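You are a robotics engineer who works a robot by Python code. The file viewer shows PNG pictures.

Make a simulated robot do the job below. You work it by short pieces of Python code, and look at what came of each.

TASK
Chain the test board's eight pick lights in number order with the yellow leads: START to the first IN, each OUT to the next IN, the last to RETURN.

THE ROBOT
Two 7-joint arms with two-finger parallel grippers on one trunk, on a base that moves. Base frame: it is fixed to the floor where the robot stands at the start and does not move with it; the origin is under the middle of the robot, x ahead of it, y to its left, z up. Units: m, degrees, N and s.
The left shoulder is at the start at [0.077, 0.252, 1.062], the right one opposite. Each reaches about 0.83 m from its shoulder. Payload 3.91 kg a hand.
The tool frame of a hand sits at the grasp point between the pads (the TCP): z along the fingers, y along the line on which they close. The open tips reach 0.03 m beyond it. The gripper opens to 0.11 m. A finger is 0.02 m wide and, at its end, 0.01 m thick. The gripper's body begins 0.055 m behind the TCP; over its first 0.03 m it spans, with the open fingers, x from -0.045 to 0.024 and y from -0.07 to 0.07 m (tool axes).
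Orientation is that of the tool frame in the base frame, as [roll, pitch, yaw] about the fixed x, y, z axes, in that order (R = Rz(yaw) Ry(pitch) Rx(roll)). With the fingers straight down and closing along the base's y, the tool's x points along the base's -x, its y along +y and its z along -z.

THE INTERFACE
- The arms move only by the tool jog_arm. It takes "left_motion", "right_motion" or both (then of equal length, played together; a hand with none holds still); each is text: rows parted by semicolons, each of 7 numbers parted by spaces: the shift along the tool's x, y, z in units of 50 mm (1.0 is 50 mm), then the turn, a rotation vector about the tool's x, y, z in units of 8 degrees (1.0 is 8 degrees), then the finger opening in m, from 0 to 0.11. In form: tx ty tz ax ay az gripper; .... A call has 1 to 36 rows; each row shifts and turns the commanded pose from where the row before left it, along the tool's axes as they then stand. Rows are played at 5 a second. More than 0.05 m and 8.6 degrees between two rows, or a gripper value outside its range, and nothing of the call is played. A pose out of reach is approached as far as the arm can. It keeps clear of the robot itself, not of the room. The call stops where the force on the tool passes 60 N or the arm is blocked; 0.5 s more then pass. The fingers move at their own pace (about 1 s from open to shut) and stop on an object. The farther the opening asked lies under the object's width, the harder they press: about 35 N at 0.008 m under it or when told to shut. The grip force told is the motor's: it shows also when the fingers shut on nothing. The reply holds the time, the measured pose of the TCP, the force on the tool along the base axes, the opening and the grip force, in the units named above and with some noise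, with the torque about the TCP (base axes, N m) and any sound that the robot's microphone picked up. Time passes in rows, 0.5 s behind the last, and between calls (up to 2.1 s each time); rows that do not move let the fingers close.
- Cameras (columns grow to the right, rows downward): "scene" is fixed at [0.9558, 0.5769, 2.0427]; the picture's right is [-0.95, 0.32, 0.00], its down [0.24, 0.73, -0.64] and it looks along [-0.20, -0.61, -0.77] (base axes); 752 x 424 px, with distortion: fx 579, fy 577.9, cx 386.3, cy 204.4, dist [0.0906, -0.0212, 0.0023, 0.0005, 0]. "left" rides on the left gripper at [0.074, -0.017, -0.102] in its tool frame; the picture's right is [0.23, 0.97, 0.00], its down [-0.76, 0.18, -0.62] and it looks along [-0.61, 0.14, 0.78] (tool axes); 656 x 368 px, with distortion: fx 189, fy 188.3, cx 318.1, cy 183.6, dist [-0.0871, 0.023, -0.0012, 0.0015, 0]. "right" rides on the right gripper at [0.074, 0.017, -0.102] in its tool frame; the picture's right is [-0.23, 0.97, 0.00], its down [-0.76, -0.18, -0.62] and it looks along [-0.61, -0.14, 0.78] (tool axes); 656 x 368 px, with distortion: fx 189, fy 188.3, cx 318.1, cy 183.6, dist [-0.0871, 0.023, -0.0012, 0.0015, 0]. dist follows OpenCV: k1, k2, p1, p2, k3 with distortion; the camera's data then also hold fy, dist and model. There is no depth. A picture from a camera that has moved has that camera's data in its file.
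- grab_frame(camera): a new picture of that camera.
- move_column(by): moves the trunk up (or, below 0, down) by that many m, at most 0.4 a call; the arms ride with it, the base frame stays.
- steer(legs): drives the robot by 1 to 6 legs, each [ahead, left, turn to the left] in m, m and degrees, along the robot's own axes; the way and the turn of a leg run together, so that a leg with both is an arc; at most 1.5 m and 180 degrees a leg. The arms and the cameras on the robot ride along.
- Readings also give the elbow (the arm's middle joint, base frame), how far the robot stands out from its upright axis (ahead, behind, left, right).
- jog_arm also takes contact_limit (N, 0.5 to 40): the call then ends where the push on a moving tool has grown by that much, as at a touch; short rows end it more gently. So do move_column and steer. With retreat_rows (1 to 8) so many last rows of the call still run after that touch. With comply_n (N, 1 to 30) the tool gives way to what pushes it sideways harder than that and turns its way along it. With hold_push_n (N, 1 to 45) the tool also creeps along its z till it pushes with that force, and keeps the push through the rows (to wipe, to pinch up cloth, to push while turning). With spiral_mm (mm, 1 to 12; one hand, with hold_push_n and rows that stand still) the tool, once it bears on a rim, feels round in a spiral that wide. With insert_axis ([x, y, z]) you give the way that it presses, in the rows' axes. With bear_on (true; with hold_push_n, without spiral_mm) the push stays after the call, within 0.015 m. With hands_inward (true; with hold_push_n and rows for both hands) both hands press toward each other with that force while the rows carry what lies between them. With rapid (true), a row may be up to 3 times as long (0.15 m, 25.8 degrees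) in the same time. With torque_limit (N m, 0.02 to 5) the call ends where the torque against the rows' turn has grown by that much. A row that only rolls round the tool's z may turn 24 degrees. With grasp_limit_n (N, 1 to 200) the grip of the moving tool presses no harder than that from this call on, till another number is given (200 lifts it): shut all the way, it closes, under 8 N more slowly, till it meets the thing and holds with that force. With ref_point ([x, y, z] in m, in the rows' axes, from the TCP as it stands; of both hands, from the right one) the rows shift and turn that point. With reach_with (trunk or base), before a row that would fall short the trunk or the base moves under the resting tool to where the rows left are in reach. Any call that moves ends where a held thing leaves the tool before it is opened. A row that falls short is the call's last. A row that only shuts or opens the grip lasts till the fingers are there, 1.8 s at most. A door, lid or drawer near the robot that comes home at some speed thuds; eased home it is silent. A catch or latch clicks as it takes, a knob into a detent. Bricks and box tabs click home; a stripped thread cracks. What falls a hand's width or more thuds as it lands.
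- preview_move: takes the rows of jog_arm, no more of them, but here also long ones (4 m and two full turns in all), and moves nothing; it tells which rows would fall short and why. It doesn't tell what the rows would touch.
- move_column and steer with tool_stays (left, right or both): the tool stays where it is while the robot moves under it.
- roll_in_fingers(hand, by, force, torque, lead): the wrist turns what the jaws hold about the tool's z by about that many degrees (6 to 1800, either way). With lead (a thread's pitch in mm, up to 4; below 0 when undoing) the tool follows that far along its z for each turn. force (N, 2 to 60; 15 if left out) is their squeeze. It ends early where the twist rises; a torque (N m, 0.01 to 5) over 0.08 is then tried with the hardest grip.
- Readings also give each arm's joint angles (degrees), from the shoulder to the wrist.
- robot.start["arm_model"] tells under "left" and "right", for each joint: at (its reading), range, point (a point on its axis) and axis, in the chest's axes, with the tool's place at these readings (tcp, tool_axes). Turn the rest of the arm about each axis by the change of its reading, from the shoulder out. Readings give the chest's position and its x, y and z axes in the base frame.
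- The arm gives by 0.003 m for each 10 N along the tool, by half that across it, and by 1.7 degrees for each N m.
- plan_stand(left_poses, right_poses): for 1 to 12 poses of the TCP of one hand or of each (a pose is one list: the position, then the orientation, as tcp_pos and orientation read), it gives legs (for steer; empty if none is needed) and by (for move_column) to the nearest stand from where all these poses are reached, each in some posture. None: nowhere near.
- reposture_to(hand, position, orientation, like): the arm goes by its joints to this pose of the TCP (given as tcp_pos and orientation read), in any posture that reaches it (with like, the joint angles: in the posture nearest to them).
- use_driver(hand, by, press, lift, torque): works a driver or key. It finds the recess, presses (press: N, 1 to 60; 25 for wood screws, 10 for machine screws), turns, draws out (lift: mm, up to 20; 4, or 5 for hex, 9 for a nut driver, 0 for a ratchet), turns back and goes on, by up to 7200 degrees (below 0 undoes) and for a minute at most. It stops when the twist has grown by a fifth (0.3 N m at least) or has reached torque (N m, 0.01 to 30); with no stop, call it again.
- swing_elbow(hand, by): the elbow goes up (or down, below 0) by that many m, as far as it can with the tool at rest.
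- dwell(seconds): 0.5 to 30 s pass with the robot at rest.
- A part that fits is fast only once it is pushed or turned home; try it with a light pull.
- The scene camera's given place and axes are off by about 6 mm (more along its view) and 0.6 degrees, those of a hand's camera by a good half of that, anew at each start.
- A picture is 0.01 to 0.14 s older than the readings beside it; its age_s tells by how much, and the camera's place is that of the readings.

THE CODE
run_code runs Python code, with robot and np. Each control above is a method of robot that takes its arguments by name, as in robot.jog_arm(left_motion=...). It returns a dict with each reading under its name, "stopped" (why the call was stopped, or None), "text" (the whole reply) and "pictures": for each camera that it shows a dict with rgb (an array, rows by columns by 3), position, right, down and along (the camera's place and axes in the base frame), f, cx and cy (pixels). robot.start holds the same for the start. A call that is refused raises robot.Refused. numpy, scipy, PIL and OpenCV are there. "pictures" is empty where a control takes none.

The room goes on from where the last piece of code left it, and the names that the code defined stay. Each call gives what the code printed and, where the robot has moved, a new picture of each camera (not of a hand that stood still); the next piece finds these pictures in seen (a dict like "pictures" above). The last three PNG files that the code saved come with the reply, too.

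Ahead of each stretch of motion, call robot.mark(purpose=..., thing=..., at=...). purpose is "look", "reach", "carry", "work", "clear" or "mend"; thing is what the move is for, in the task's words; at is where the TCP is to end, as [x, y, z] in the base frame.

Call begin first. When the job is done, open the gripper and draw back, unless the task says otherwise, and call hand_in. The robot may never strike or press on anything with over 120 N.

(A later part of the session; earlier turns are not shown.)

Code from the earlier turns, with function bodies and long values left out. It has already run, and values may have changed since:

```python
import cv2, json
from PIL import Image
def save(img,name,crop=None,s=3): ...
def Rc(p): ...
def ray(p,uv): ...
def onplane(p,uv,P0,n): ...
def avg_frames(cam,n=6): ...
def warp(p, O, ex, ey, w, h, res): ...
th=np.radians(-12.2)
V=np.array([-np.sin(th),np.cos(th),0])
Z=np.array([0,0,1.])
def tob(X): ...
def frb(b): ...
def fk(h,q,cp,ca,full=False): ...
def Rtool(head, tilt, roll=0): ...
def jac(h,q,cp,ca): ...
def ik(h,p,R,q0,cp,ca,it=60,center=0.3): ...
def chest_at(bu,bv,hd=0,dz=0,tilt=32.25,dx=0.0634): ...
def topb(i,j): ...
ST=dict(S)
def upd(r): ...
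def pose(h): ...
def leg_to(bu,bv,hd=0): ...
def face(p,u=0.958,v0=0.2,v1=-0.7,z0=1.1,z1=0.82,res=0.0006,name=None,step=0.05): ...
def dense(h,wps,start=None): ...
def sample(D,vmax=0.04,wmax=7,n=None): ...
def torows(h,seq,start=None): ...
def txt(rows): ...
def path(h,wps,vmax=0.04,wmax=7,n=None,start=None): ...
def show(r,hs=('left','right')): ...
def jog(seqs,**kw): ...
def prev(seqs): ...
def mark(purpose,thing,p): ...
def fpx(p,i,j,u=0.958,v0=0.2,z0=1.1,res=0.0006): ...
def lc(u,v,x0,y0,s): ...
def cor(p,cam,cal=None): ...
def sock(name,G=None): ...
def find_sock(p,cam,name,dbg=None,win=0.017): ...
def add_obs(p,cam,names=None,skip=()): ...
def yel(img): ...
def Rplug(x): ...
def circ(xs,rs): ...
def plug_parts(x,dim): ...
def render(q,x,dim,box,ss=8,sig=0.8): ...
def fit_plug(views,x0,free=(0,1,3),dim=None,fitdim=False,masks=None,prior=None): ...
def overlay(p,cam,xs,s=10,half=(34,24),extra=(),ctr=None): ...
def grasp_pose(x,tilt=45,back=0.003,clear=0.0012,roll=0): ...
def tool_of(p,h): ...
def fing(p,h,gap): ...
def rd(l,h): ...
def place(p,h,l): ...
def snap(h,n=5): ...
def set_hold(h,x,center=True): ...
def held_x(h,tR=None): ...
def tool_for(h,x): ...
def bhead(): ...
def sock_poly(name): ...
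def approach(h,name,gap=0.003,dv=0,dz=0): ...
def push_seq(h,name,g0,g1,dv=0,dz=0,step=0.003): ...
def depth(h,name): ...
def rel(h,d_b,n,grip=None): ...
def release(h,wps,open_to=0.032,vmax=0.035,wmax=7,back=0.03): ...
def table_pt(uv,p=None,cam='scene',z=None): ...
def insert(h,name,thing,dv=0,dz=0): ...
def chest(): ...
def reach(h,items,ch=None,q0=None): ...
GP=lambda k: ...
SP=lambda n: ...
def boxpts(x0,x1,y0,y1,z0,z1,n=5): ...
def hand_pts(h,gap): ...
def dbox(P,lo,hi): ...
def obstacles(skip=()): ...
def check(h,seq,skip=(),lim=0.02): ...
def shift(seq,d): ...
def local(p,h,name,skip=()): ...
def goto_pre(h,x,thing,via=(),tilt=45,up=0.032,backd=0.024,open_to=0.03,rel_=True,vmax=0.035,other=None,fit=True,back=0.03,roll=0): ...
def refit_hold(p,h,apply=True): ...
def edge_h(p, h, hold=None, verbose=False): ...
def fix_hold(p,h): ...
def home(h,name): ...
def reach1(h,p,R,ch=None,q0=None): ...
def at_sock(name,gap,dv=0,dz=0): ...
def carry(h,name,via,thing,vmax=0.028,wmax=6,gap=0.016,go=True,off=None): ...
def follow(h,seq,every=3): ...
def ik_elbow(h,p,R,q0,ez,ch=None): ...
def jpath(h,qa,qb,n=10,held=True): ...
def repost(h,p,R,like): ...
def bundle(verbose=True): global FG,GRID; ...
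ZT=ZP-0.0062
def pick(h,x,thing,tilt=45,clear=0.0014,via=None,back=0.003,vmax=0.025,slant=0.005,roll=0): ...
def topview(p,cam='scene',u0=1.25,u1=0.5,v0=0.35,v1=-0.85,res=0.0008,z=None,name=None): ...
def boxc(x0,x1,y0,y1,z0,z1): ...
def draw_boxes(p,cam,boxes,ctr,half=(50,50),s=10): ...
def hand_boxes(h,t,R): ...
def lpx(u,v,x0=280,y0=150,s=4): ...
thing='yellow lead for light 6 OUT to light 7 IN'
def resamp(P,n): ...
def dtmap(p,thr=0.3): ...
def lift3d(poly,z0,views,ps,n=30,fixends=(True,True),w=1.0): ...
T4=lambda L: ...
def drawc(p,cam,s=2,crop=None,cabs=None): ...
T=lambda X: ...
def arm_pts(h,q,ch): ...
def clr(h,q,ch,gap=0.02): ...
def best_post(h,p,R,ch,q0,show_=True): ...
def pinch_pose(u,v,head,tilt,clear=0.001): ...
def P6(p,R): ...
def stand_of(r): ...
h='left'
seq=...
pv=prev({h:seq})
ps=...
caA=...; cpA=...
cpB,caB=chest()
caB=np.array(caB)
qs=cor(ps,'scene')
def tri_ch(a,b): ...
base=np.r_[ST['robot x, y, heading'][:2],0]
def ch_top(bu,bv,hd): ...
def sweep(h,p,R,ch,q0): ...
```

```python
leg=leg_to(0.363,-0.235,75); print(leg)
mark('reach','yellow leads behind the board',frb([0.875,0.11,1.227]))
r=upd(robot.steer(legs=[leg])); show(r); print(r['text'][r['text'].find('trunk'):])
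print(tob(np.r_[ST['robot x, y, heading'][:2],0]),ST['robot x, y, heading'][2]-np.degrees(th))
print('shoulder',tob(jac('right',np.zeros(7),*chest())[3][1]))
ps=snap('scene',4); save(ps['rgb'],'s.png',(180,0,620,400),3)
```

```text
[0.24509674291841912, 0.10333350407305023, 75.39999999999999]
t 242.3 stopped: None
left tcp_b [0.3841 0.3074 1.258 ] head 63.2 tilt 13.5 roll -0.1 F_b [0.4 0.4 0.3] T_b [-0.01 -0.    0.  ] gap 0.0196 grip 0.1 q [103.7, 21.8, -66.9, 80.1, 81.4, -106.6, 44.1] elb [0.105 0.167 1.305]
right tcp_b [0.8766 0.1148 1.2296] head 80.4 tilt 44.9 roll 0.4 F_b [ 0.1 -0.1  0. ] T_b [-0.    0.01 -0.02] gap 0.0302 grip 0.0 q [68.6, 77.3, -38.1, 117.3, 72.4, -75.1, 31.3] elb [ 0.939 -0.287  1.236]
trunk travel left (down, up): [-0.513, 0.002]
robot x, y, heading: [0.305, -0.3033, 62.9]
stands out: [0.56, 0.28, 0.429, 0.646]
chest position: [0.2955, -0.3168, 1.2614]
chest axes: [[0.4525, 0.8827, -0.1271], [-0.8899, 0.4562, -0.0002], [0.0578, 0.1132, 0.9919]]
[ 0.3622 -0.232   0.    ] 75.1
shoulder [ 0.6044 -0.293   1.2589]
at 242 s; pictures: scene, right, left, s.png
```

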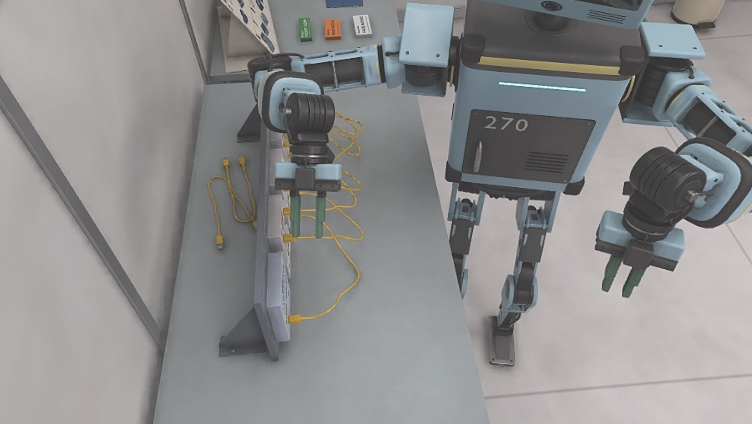

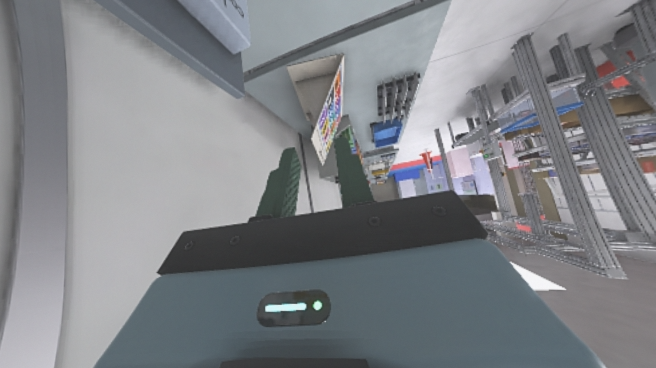

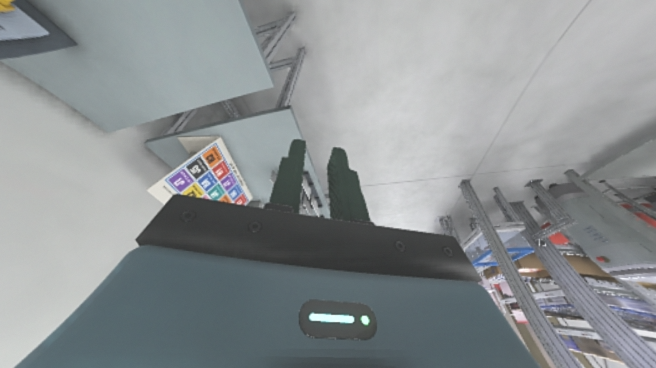

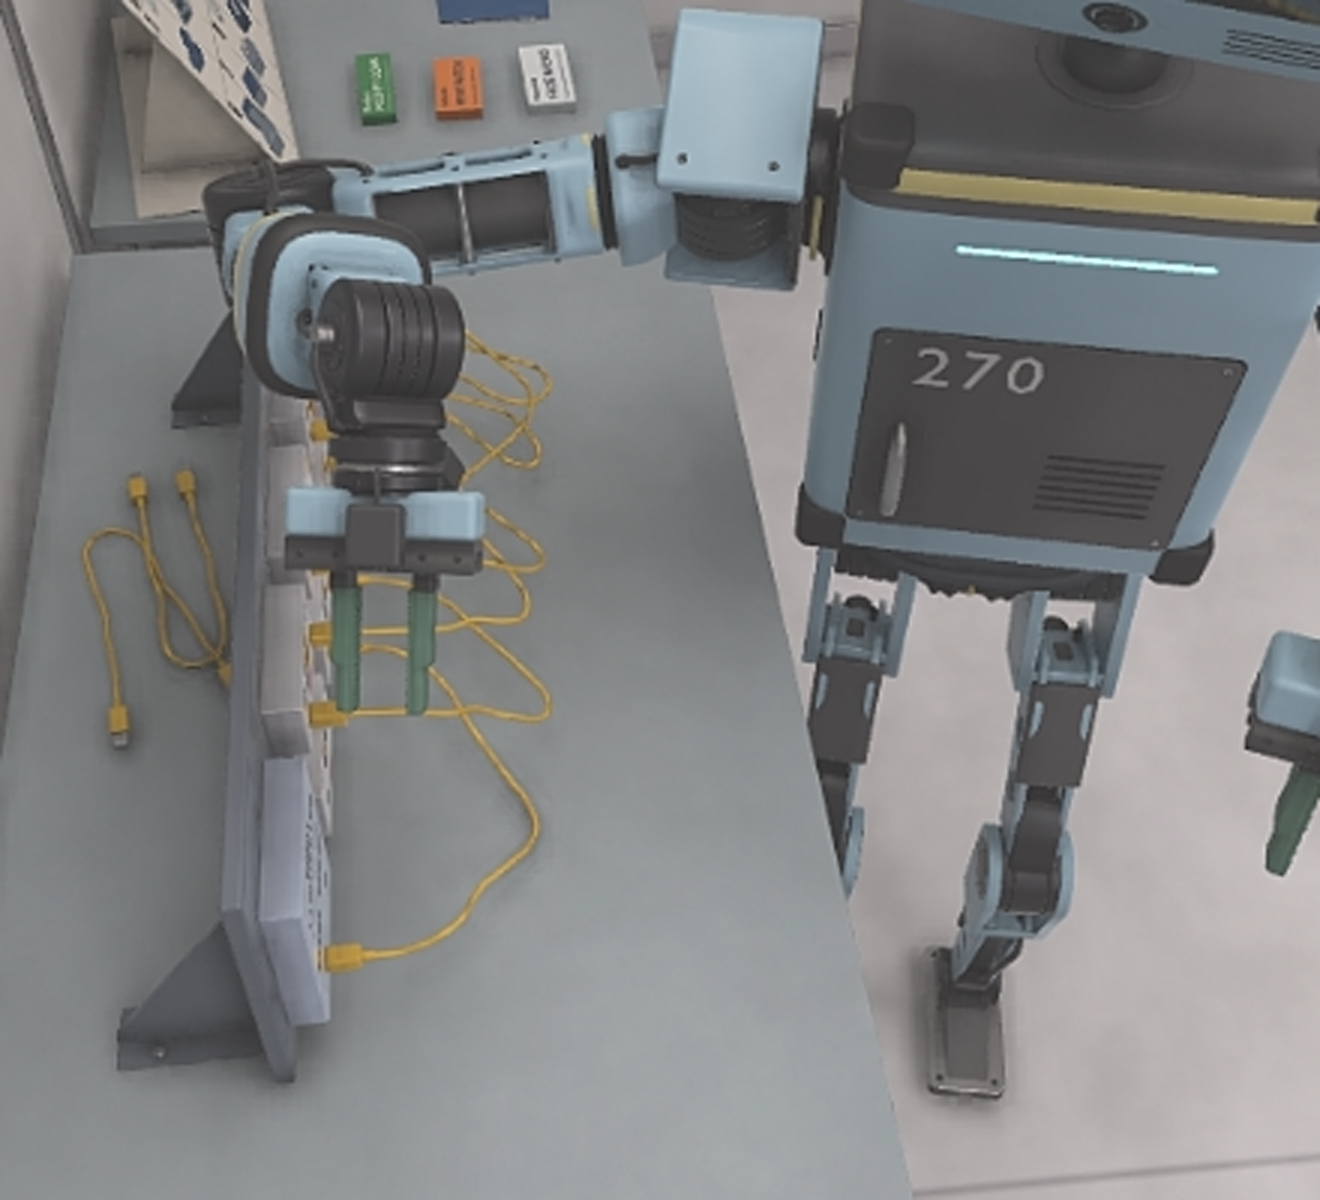

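```python
def simu(h,seq,center=0.0,every=3,q=None):
    ch=chest(); q=np.array(ST[h+'_joint angles'] if q is None else q,float); worst={}
    for i,(p_,R_,g_) in enumerate(seq):
        q,e,mg,pts=ik(h,p_,R_,q,*ch,it=12,center=center); c=clr(h,q,ch,max(g_,0.01))
        for k,v in c.items():
            for j,n in enumerate(('board','wall')):
                if v[j]<worst.get((k,n),(0.04,))[0]: worst[(k,n)]=(round(float(v[j]),3),i)
        if i%every==0 or i==len(seq)-1: print(i,round(e,4),q.round(),'tcp',tob(p_).round(3),'elb',tob(pts[3]).round(3),'fore %.3f'%c['fore'][0])
    print(worst); return q
h='right'
gI,RI=pinch_pose(1.076,-0.212,-17,-16)
wps=[(frb([1.0,-0.02,1.20]),Rtool(35,15)),(frb([1.085,-0.19,1.13]),Rtool(-12,-12),0.018),(gI+frb([0.004,0,0.13]),RI,0.018),(gI+0.03*Z,RI),(gI,RI)]
seq=path(h,wps,vmax=0.035)
for c in (0,0.1): simu(h,seq,c)
prev({h:seq})
```

```text
0 0.0 [ 69.  78. -38. 116.  73. -78.  33.] tcp [0.887 0.106 1.229] elb [ 0.938 -0.289  1.238] fore 0.121
3 0.0 [ 71.  81. -38. 111.  76. -90.  42.] tcp [0.938 0.057 1.22 ] elb [ 0.938 -0.307  1.249] fore 0.132
6 0.0 [  71.   84.  -39.  105.   79. -101.   49.] tcp [0.984 0.003 1.206] elb [ 0.937 -0.324  1.257] fore 0.137
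9 0.0 [  68.   92.  -41.   98.   87. -103.   56.] tcp [ 1.025 -0.06   1.19 ] elb [ 0.931 -0.361  1.274] fore 0.152
12 0.0 [ 65. 102. -48.  89.  99. -99.  59.] tcp [ 1.065 -0.136  1.167] elb [ 0.916 -0.405  1.301] fore 0.175
15 0.0 [ 63. 106. -58.  79. 110. -96.  64.] tcp [ 1.085 -0.191  1.129] elb [ 0.909 -0.421  1.308] fore 0.171
18 0.0 [ 62. 105. -76.  77. 117. -80.  59.] tcp [ 1.088 -0.213  1.028] elb [ 0.911 -0.42   1.299] fore 0.110
21 0.0 [ 59.  97. -89.  71. 124. -65.  53.] tcp [ 1.084 -0.214  0.924] elb [ 0.924 -0.389  1.267] fore 0.046
23 0.0 [ 56.  92. -94.  66. 130. -60.  48.] tcp [ 1.084 -0.214  0.874] elb [ 0.93  -0.366  1.244] fore 0.023
{('drum', 'wall'): (0.033, 19), ('wrist', 'wall'): (0.034, 19), ('cam', 'board'): (0.026, 23), ('fore', 'board'): (0.023, 23)}
0 0.0 [ 70.  78. -38. 116.  73. -78.  33.] tcp [0.887 0.106 1.229] elb [ 0.938 -0.289  1.239] fore 0.121
3 0.0 [ 73.  82. -40. 111.  77. -90.  42.] tcp [0.938 0.057 1.22 ] elb [ 0.938 -0.309  1.251] fore 0.134
6 0.0 [  75.   85.  -43.  105.   80. -100.   49.] tcp [0.984 0.003 1.206] elb [ 0.937 -0.325  1.26 ] fore 0.140
9 0.0 [  73.   92.  -46.   98.   87. -103.   56.] tcp [ 1.025 -0.06   1.19 ] elb [ 0.931 -0.36   1.273] fore 0.151
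12 0.0 [ 67. 101. -49.  89.  99. -99.  60.] tcp [ 1.065 -0.136  1.167] elb [ 0.917 -0.405  1.298] fore 0.173
15 0.0 [ 61. 106. -57.  79. 110. -95.  64.] tcp [ 1.085 -0.191  1.129] elb [ 0.909 -0.42   1.312] fore 0.173
18 0.0 [ 59. 105. -75.  77. 118. -79.  59.] tcp [ 1.088 -0.213  1.028] elb [ 0.911 -0.418  1.302] fore 0.111
21 0.0 [ 57.  97. -88.  71. 125. -65.  53.] tcp [ 1.084 -0.214  0.924] elb [ 0.925 -0.388  1.268] fore 0.047
23 0.0 [ 53.  92. -91.  66. 130. -60.  48.] tcp [ 1.084 -0.214  0.874] elb [ 0.93  -0.365  1.244] fore 0.023
{('drum', 'wall'): (0.033, 19), ('wrist', 'wall'): (0.034, 19), ('cam', 'board'): (0.026, 23), ('fore', 'board'): (0.023, 23)}
24 rows: every row is in reach
at 242 s; pictures: scene
```

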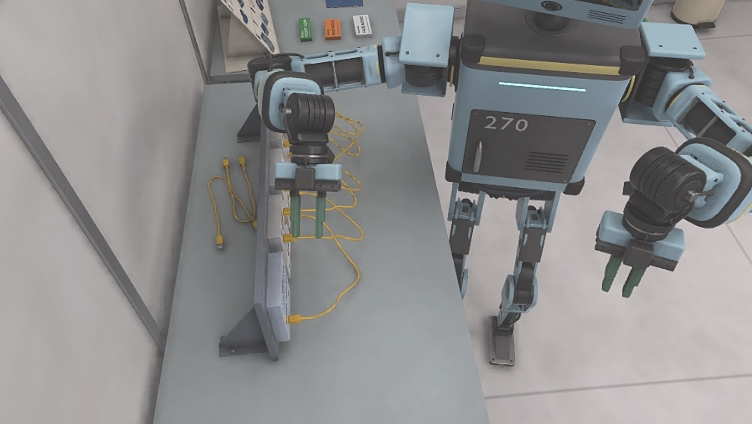

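```python
thing8='yellow lead for light 7 OUT to light 8 IN'
wps=[(frb([1.0,-0.02,1.20]),Rtool(35,15)),(frb([1.085,-0.19,1.13]),Rtool(-12,-12),0.018),(gI+frb([0.003,0,0.13]),RI,0.018),(gI+0.065*Z,RI)]
seq=path(h,wps,vmax=0.035)
mark('reach',thing8,gI); r=jog({h:seq})
print({k:np.round(v,3).tolist() for k,v in clr(h,ST['right_joint angles'],chest()).items()})
pr=snap('right'); ps=snap('scene',4); save(ps['rgb'],'s.png',(170,0,420,290),4); save(pr['rgb'][::-1,::-1].copy(),'r.png',None,2.5)
```

```text
t 247.1 stopped: None
right tcp_b [ 1.0835 -0.2135  0.9377] head -16.7 tilt -16.2 roll 0.0 F_b [-0.2  0.3  0.5] T_b [-0.02  0.01  0.02] gap 0.0183 grip 0.1 q [57.7, 99.4, -86.2, 73.4, 123.7, -66.9, 53.6] elb [ 0.921 -0.391  1.274]
right joints allow a turn about the tool's z of: [120.0, -220.0]
{'fore': [0.054, 0.062], 'drum': [0.095, 0.038], 'finger': [0.068, 0.109], 'rail': [0.068, 0.074], 'motor': [0.121, 0.071], 'cam': [0.025, 0.159], 'wrist': [0.075, 0.038]}
at 247 s; pictures: scene, right, s.png, r.png
```

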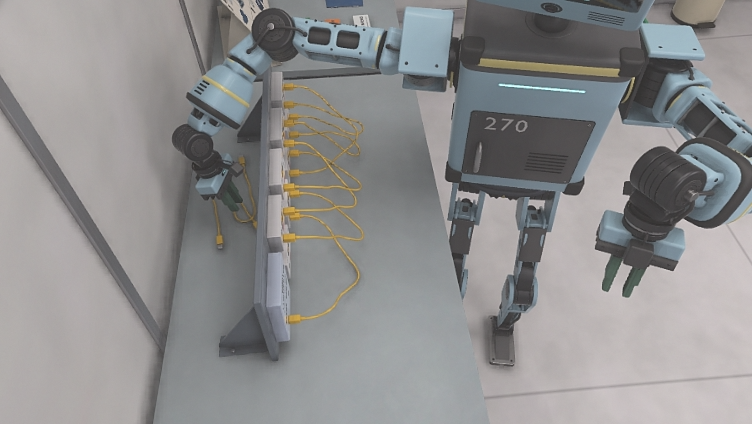

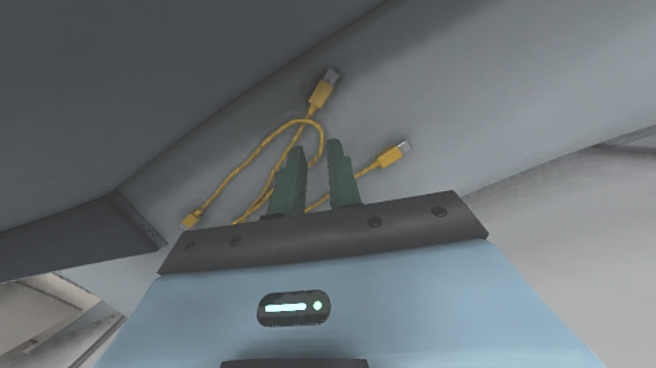

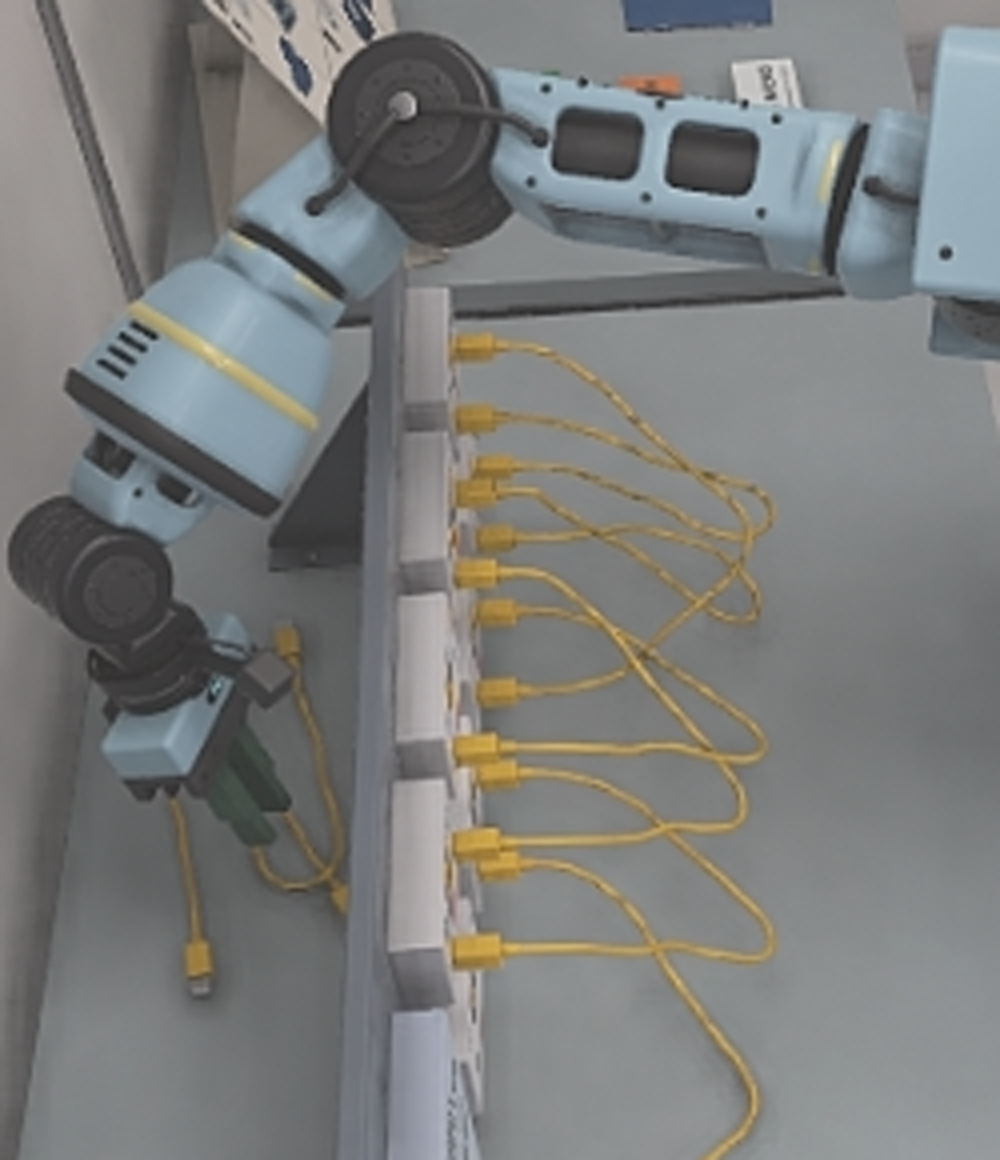

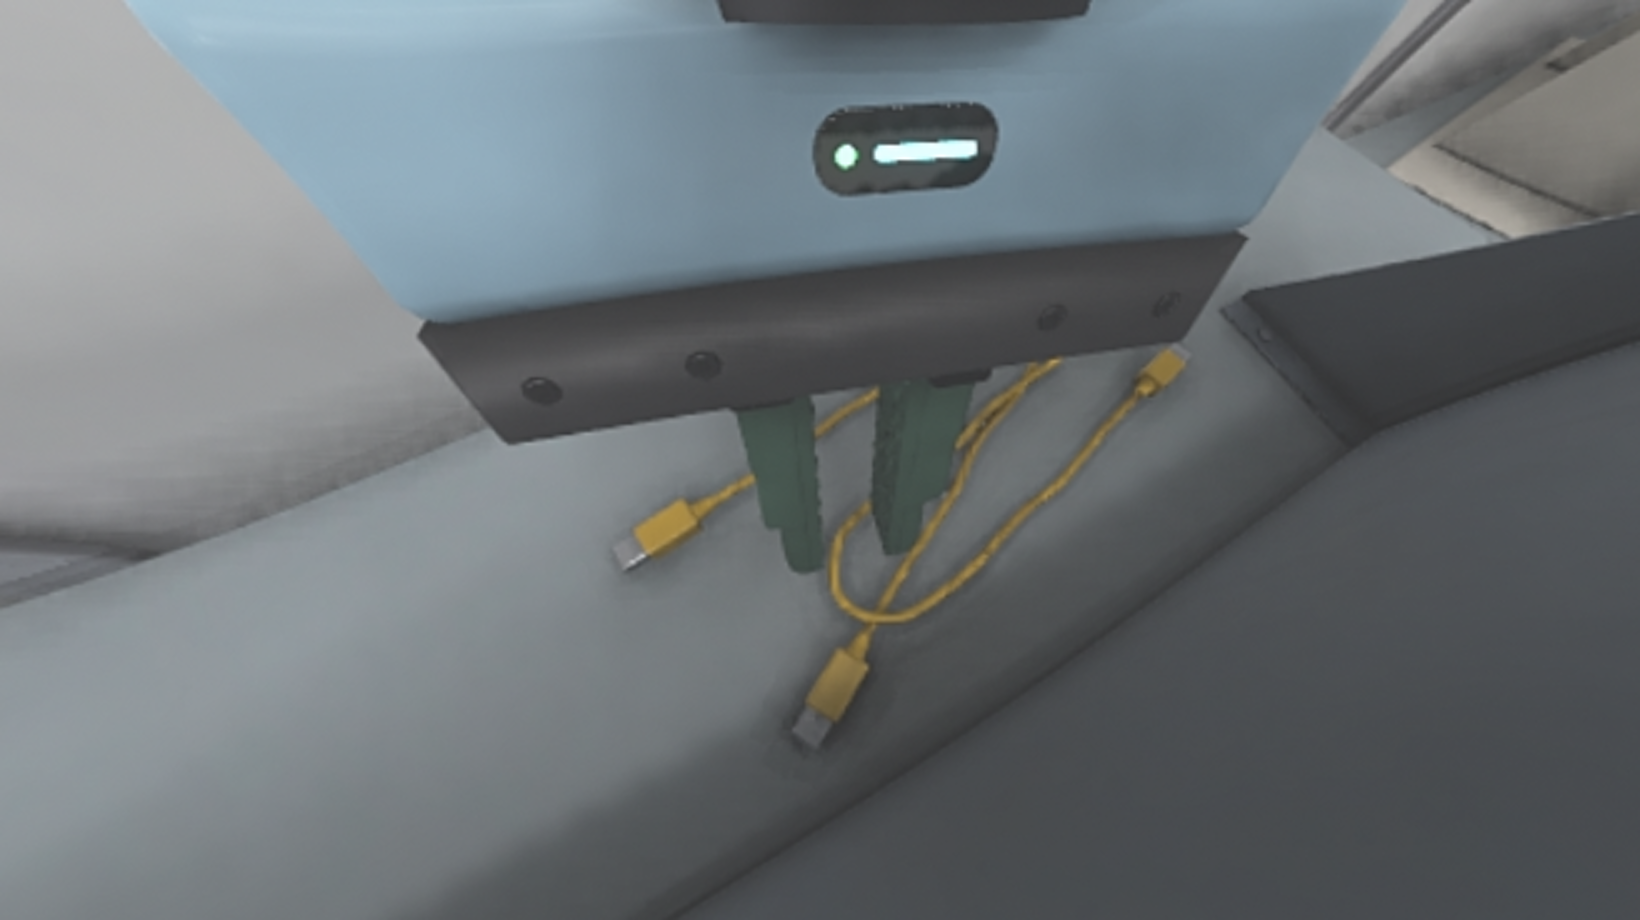

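```python
pr=snap('right',10)
save(pr['rgb'][::-1,::-1].copy(),'r.png',(300,130,490,305),7)
a=topview(pr,'right',1.14,1.0,-0.16,-0.30,res=0.0002,z=ZT+0.005)
b=topview(ps,'scene',1.14,1.0,-0.16,-0.30,res=0.0002,z=ZT+0.005)
for im in (a,b):
    for s_ in (1,-1):
        P=tob(np.array([[x_,s_*y_,0.03] for x_,y_ in ((-.01,.009),(.01,.009),(.01,.02),(-.01,.02))])@RI.T+gI)
        cv2.polylines(im,[np.c_[(-0.16-P[:,1])/0.0002,(1.14-P[:,0])/0.0002].astype(np.int32)],True,(0,0,255),1)
Image.fromarray(np.hstack([a,b])).save('t.png')
```

```text
at 247 s; pictures: r.png, t.png
```

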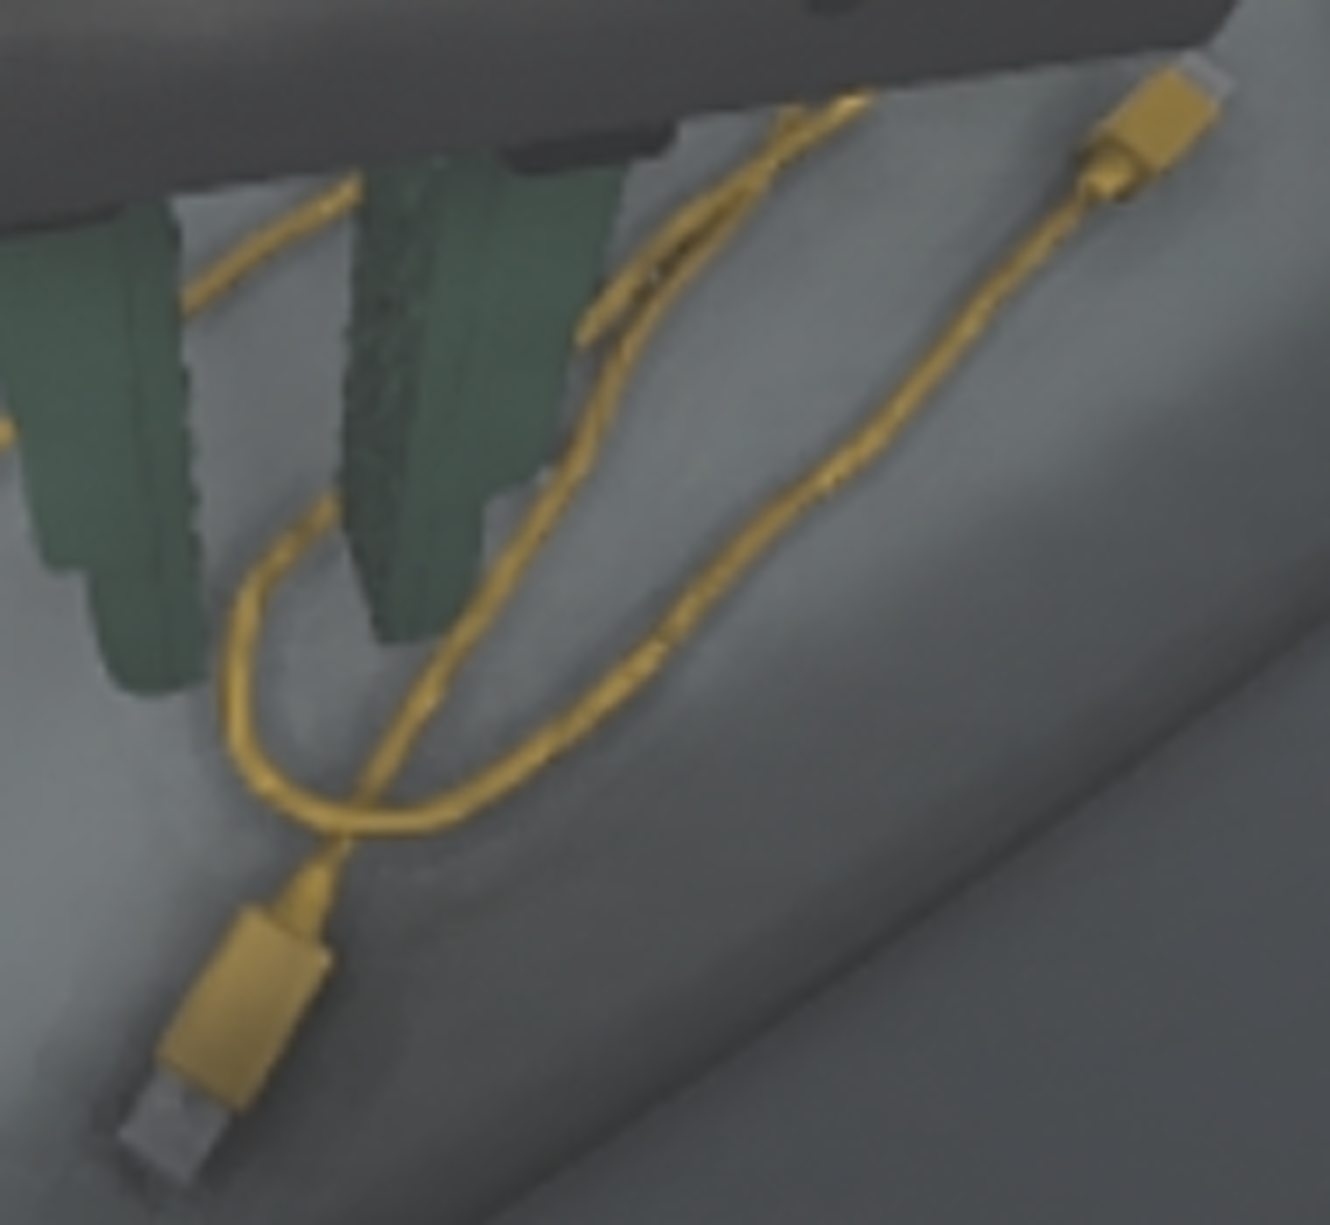

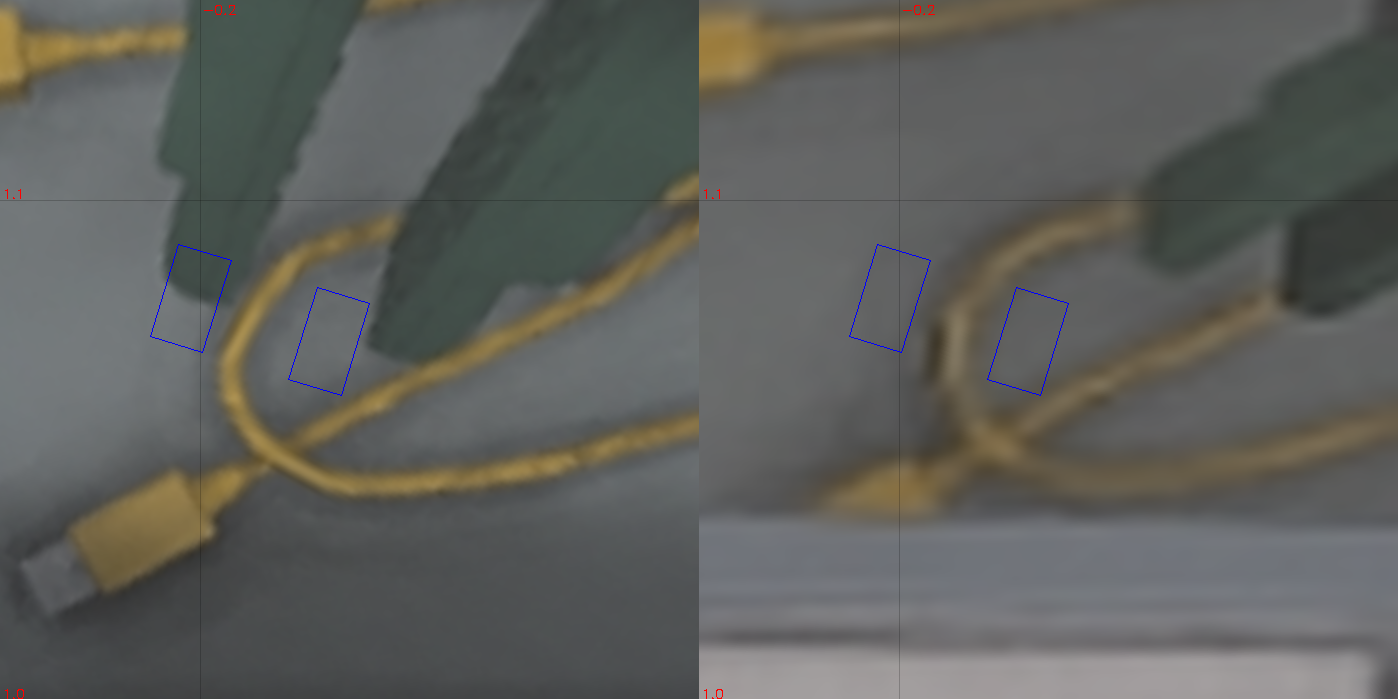

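```python
gI,RI=pinch_pose(1.078,-0.212,-29,-16,clear=0.0014)
seq=path(h,[(gI+0.02*Z,RI,0.015)],vmax=0.02,wmax=5); seq=seq[:-1] if len(seq)>2 else seq
seq+=path(h,[(gI,RI,0.015)],vmax=0.011,start=seq[-1]); seq+=[(gI,RI,0.0)]
simu(h,seq,every=2); pv=prev({h:seq})
if 'every row is in reach' in pv['text']:
    mark('reach',thing8,gI); r=jog({h:seq})
    print({k:np.round(v,3).tolist() for k,v in clr(h,ST['right_joint angles'],chest()).items()})
    pr=snap('right'); save(pr['rgb'][::-1,::-1].copy(),'r.png',(230,130,530,330),4)
```

```text
0 0.0 [ 57.  99. -87.  73. 125. -65.  55.] tcp [ 1.084 -0.214  0.93 ] elb [ 0.924 -0.391  1.272] fore 0.050
2 0.0 [ 56.  97. -91.  71. 129. -59.  59.] tcp [ 1.085 -0.216  0.901] elb [ 0.927 -0.384  1.263] fore 0.034
4 0.0 [ 55.  95. -93.  70. 131. -58.  58.] tcp [ 1.085 -0.216  0.887] elb [ 0.928 -0.378  1.257] fore 0.028
6 0.0 [ 55.  94. -94.  68. 133. -56.  57.] tcp [ 1.085 -0.216  0.874] elb [ 0.93  -0.373  1.25 ] fore 0.023
7 0.0 [ 55.  94. -94.  68. 133. -56.  57.] tcp [ 1.085 -0.216  0.874] elb [ 0.93  -0.373  1.25 ] fore 0.023
{('drum', 'wall'): (0.038, 0), ('cam', 'board'): (0.027, 0), ('wrist', 'wall'): (0.037, 1), ('fore', 'board'): (0.023, 7)}
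8 rows: every row is in reach
t 249.3 stopped: None
right tcp_b [ 1.0848 -0.2156  0.8735] head -29.0 tilt -15.8 roll -0.0 F_b [ 0.3 -0.5 -0.7] T_b [-0.02  0.03  0.03] gap 0.0032 grip 35.0 q [53.6, 93.8, -93.1, 68.2, 132.9, -55.6, 57.6] elb [ 0.932 -0.373  1.251]
right joints allow a turn about the tool's z of: [110.0, -230.0]
{'fore': [0.022, 0.065], 'drum': [0.089, 0.045], 'finger': [0.067, 0.105], 'rail': [0.06, 0.067], 'motor': [0.116, 0.073], 'cam': [0.031, 0.149], 'wrist': [0.069, 0.039]}
at 250 s; pictures: scene, right, r.png
```

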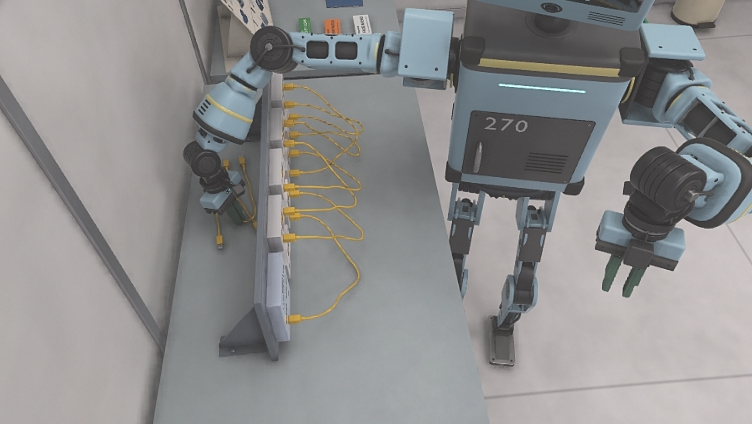

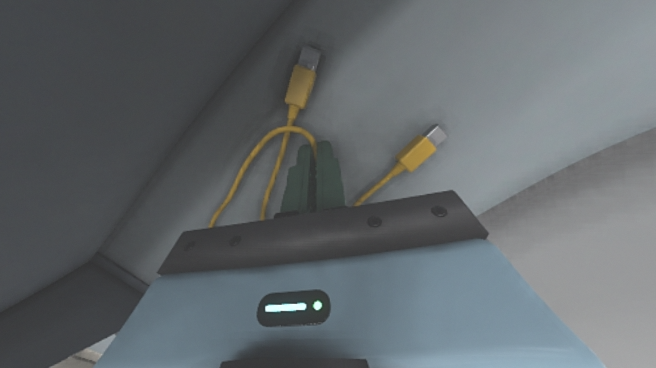

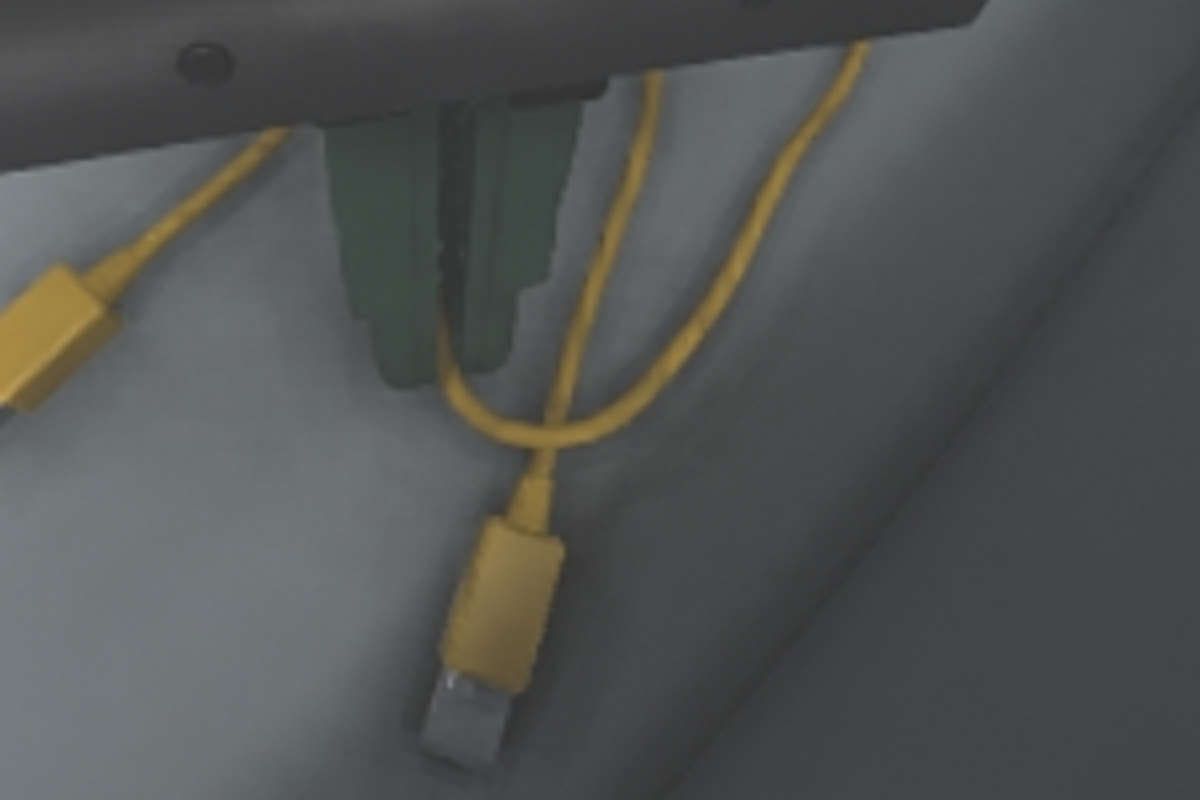

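```python
seq=path(h,[(frb([1.088,-0.222,0.93]),Rtool(-29,-16)),(frb([1.092,-0.255,1.03]),Rtool(-29,-14)),(frb([1.088,-0.28,1.14]),Rtool(-29,0))],vmax=0.026,wmax=5)
simu(h,seq,every=3); pv=prev({h:seq})
if 'every row is in reach' in pv['text']:
    mark('carry',thing8,frb([0.66,0.18,0.875])); r=jog({h:seq})
    pr=snap('right',2); ps=snap('scene',2); save(ps['rgb'],'s.png',(150,0,400,290),4); save(pr['rgb'][::-1,::-1].copy(),'r.png',None,2.5)
```

```text
0 0.0 [ 54.  96. -92.  70. 131. -57.  59.] tcp [ 1.086 -0.216  0.887] elb [ 0.928 -0.379  1.258] fore 0.028
3 0.0 [ 57. 104. -85.  76. 126. -65.  63.] tcp [ 1.09  -0.23   0.961] elb [ 0.915 -0.412  1.293] fore 0.070
6 0.0 [ 57. 113. -79.  80. 124. -72.  65.] tcp [ 1.092 -0.255  1.031] elb [ 0.895 -0.442  1.326] fore 0.117
9 0.0 [ 55. 122. -69.  89. 116. -76.  71.] tcp [ 1.09  -0.273  1.104] elb [ 0.868 -0.466  1.367] fore 0.170
11 0.0 [ 53. 125. -64.  92. 114. -77.  74.] tcp [ 1.088 -0.28   1.14 ] elb [ 0.854 -0.473  1.385] fore 0.198
{('fore', 'board'): (0.028, 0), ('cam', 'board'): (0.032, 0), ('wrist', 'wall'): (0.035, 2), ('drum', 'wall'): (0.039, 3)}
12 rows: every row is in reach
t 252.4 stopped: None
right tcp_b [ 1.0887 -0.2825  1.1392] head -29.1 tilt -0.2 roll 0.3 F_b [-0.1  0.3 -1.1] T_b [-0.01 -0.01 -0.02] gap 0.0032 grip 35.1 q [54.6, 124.4, -65.2, 91.8, 112.8, -78.0, 74.2] elb [ 0.855 -0.478  1.382]
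right joints allow a turn about the tool's z of: [130.0, -250.0]
at 254 s; pictures: scene, right, s.png, r.png
```

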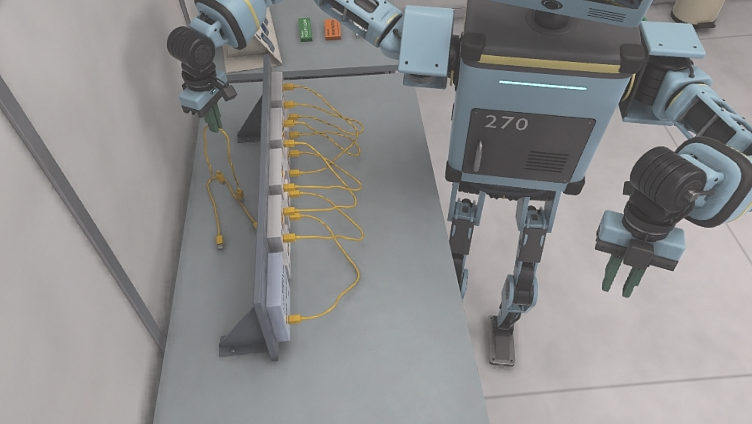

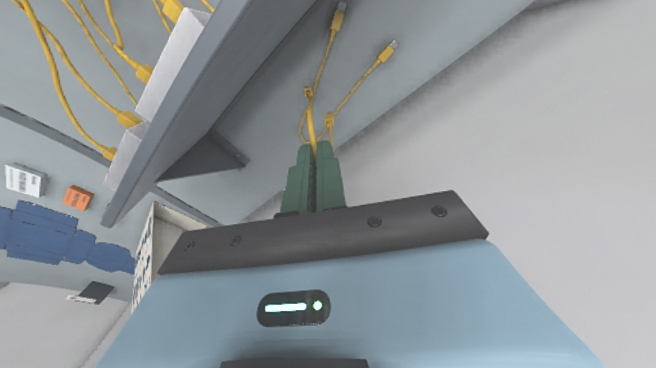

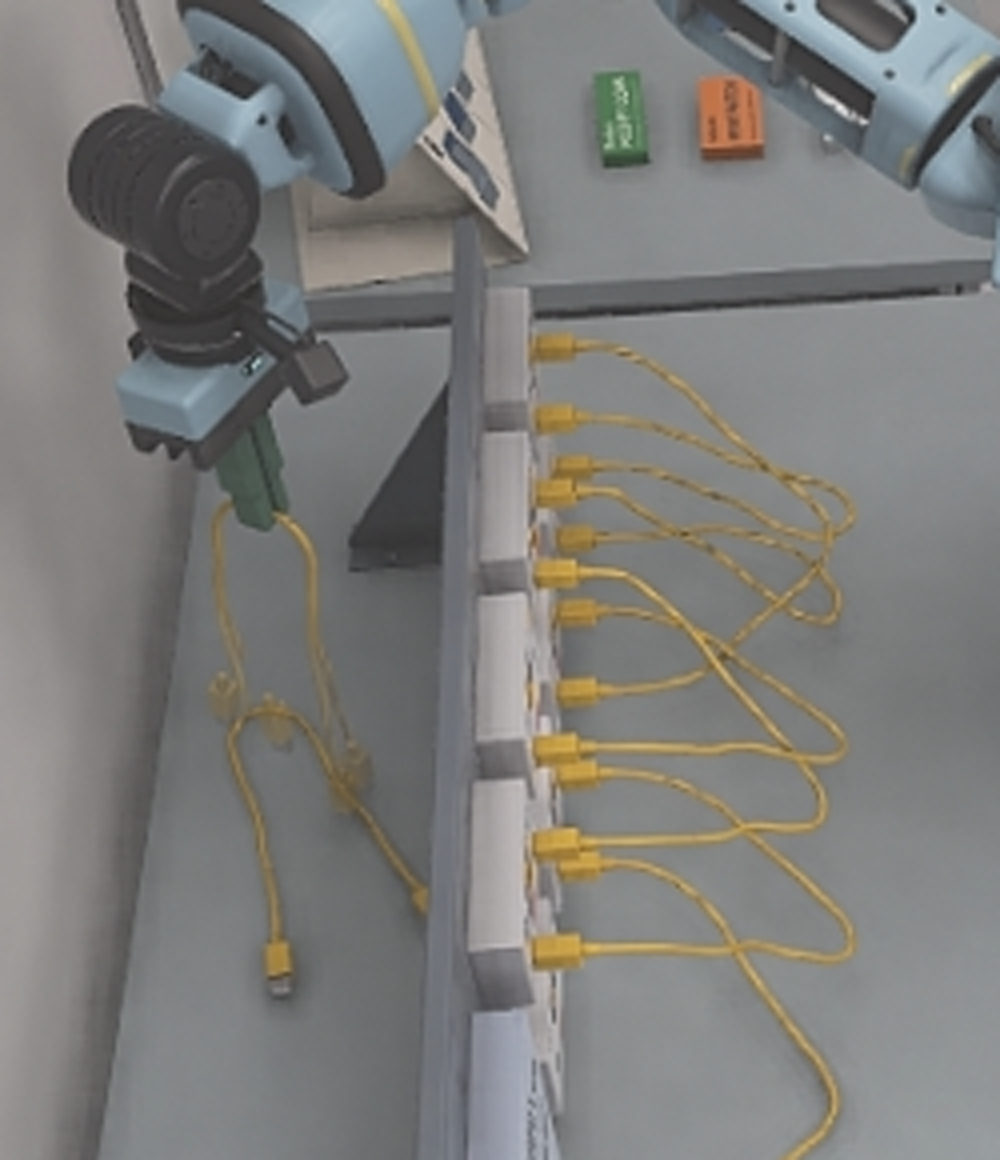

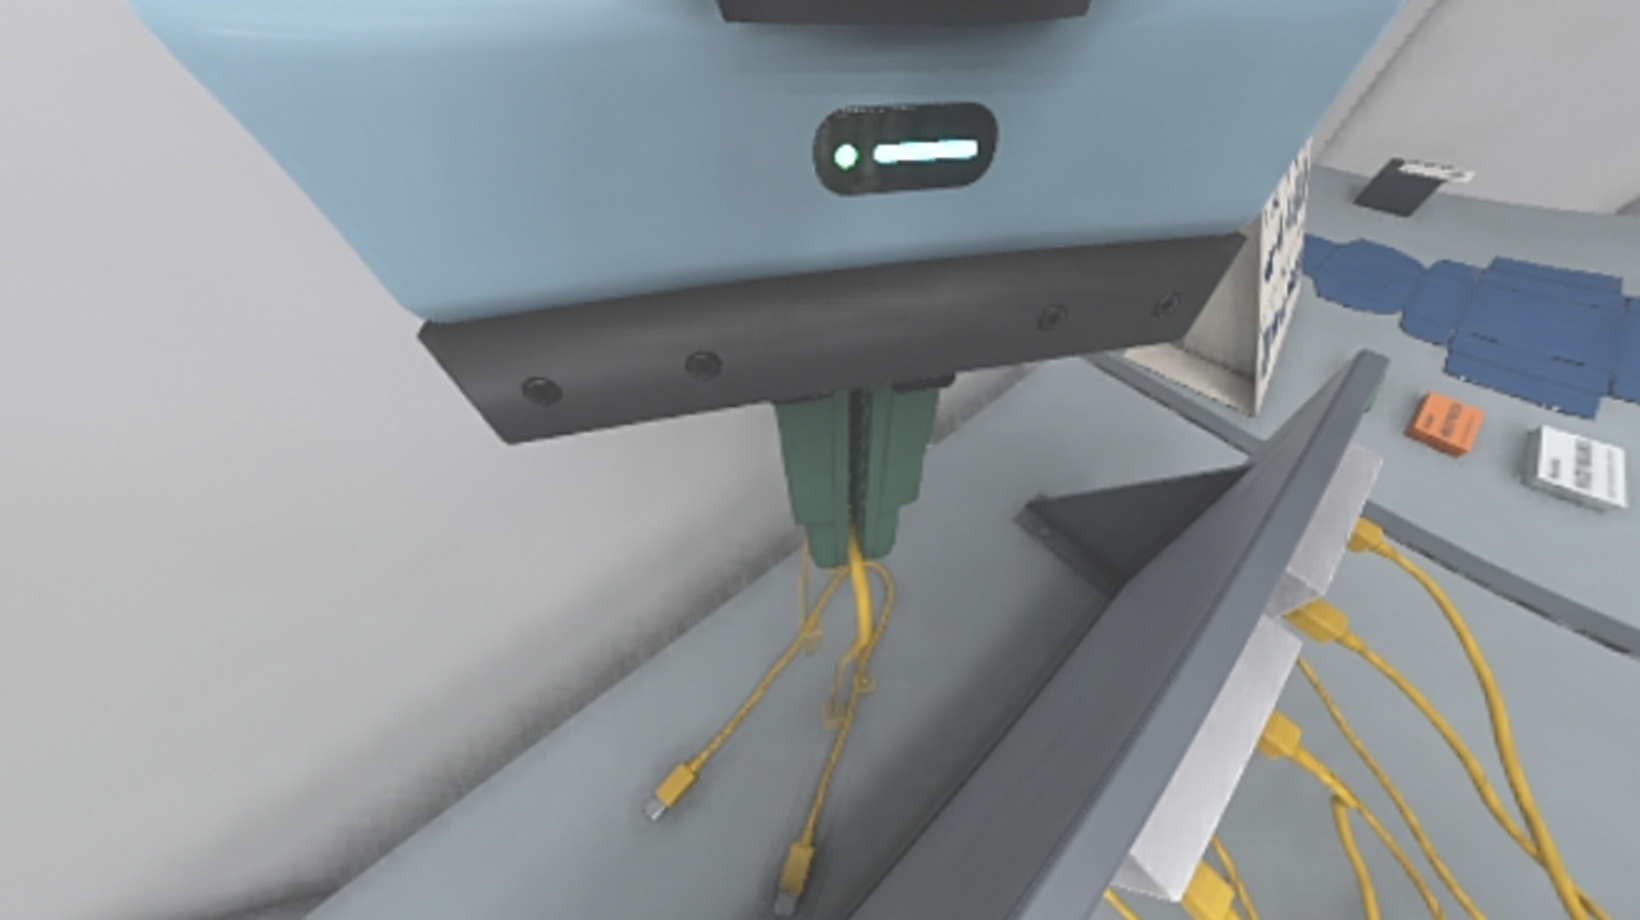

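```python
pr=snap('right',1); ps=snap('scene',1)
print(ST['t'])
save(ps['rgb'],'s.png',(185,110,275,260),8); save(pr['rgb'],'r.png',(280,60,370,170),10)
wps=[(frb([1.088,-0.26,1.29]),Rtool(-25,15)),(frb([1.05,-0.17,1.42]),Rtool(-10,28)),(frb([0.90,-0.04,1.42]),Rtool(0,22)),(frb([0.73,0.0,1.27]),Rtool(-15,8)),
     (frb([0.672,0.005,1.13]),Rtool(-27,0)),(frb([0.657,0.09,1.04]),Rtool(-29,-4)),(frb([0.643,0.17,0.95]),Rtool(-29,-10)),(frb([0.638,0.20,0.877]),Rtool(-29,-14))]
seq=path(h,wps,vmax=0.035,wmax=6); simu(h,seq,every=3); print(len(seq)); prev({h:seq})
```

```text
252.4
0 0.0 [ 54. 126. -62.  92. 112. -80.  75.] tcp [ 1.089 -0.282  1.158] elb [ 0.851 -0.48   1.388] fore 0.212
3 0.0 [ 47. 130. -45.  92. 108. -88.  76.] tcp [ 1.088 -0.267  1.26 ] elb [ 0.836 -0.469  1.425] fore 0.293
6 0.0 [ 37. 133. -27.  88. 107. -94.  72.] tcp [ 1.08  -0.232  1.357] elb [ 0.826 -0.443  1.461] fore 0.364
9 0.0 [ 27. 138. -12.  87. 108. -94.  70.] tcp [ 1.047 -0.164  1.42 ] elb [ 0.812 -0.405  1.497] fore 0.411
12 0.0 [ 18. 141.  -1.  91. 117. -94.  77.] tcp [ 0.976 -0.089  1.42 ] elb [ 0.802 -0.367  1.519] fore 0.434
15 0.0 [ 12. 146.   9.  95. 127. -94.  85.] tcp [ 0.888 -0.036  1.419] elb [ 0.78  -0.336  1.541] fore 0.460
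18 0.0002 [  8. 147.  16. 106. 134. -89. 105.] tcp [ 0.805 -0.013  1.364] elb [ 0.78  -0.316  1.544] fore 0.447
21 0.0001 [  2. 147.  20. 118. 138. -77. 124.] tcp [ 0.74  -0.001  1.285] elb [ 0.786 -0.286  1.541] fore 0.410
24 0.0003 [ -8. 147.  23. 128. 134. -61. 142.] tcp [0.692 0.002 1.194] elb [ 0.797 -0.241  1.528] fore 0.361
27 0.0008 [-25. 147.  25. 131. 119. -46. 161.] tcp [0.666 0.022 1.099] elb [ 0.815 -0.168  1.487] fore 0.296
30 0.0021 [-48. 147.  36. 116. 109. -46. 165.] tcp [0.655 0.099 1.031] elb [ 0.83  -0.096  1.408] fore 0.243
33 0.0277 [-66. 147.  47.  98. 104. -45. 161.] tcp [0.643 0.167 0.954] elb [ 0.836 -0.061  1.326] fore 0.185
36 0.1321 [-66. 147.  40.  88. 113. -31. 151.] tcp [0.638 0.2   0.877] elb [ 0.837 -0.062  1.323] fore 0.142
{}
37
37 rows: right hand would fall short: row 34, 35, 36 (row 34: joint 1, 2 at its end (1 is at the shoulder); short by 0.02 m and 1.0 degrees; another posture of the arm reaches the last pose; with reach_with the robot looks for a place from which the rows are in reach)
at 259 s; pictures: scene, s.png, r.png
```

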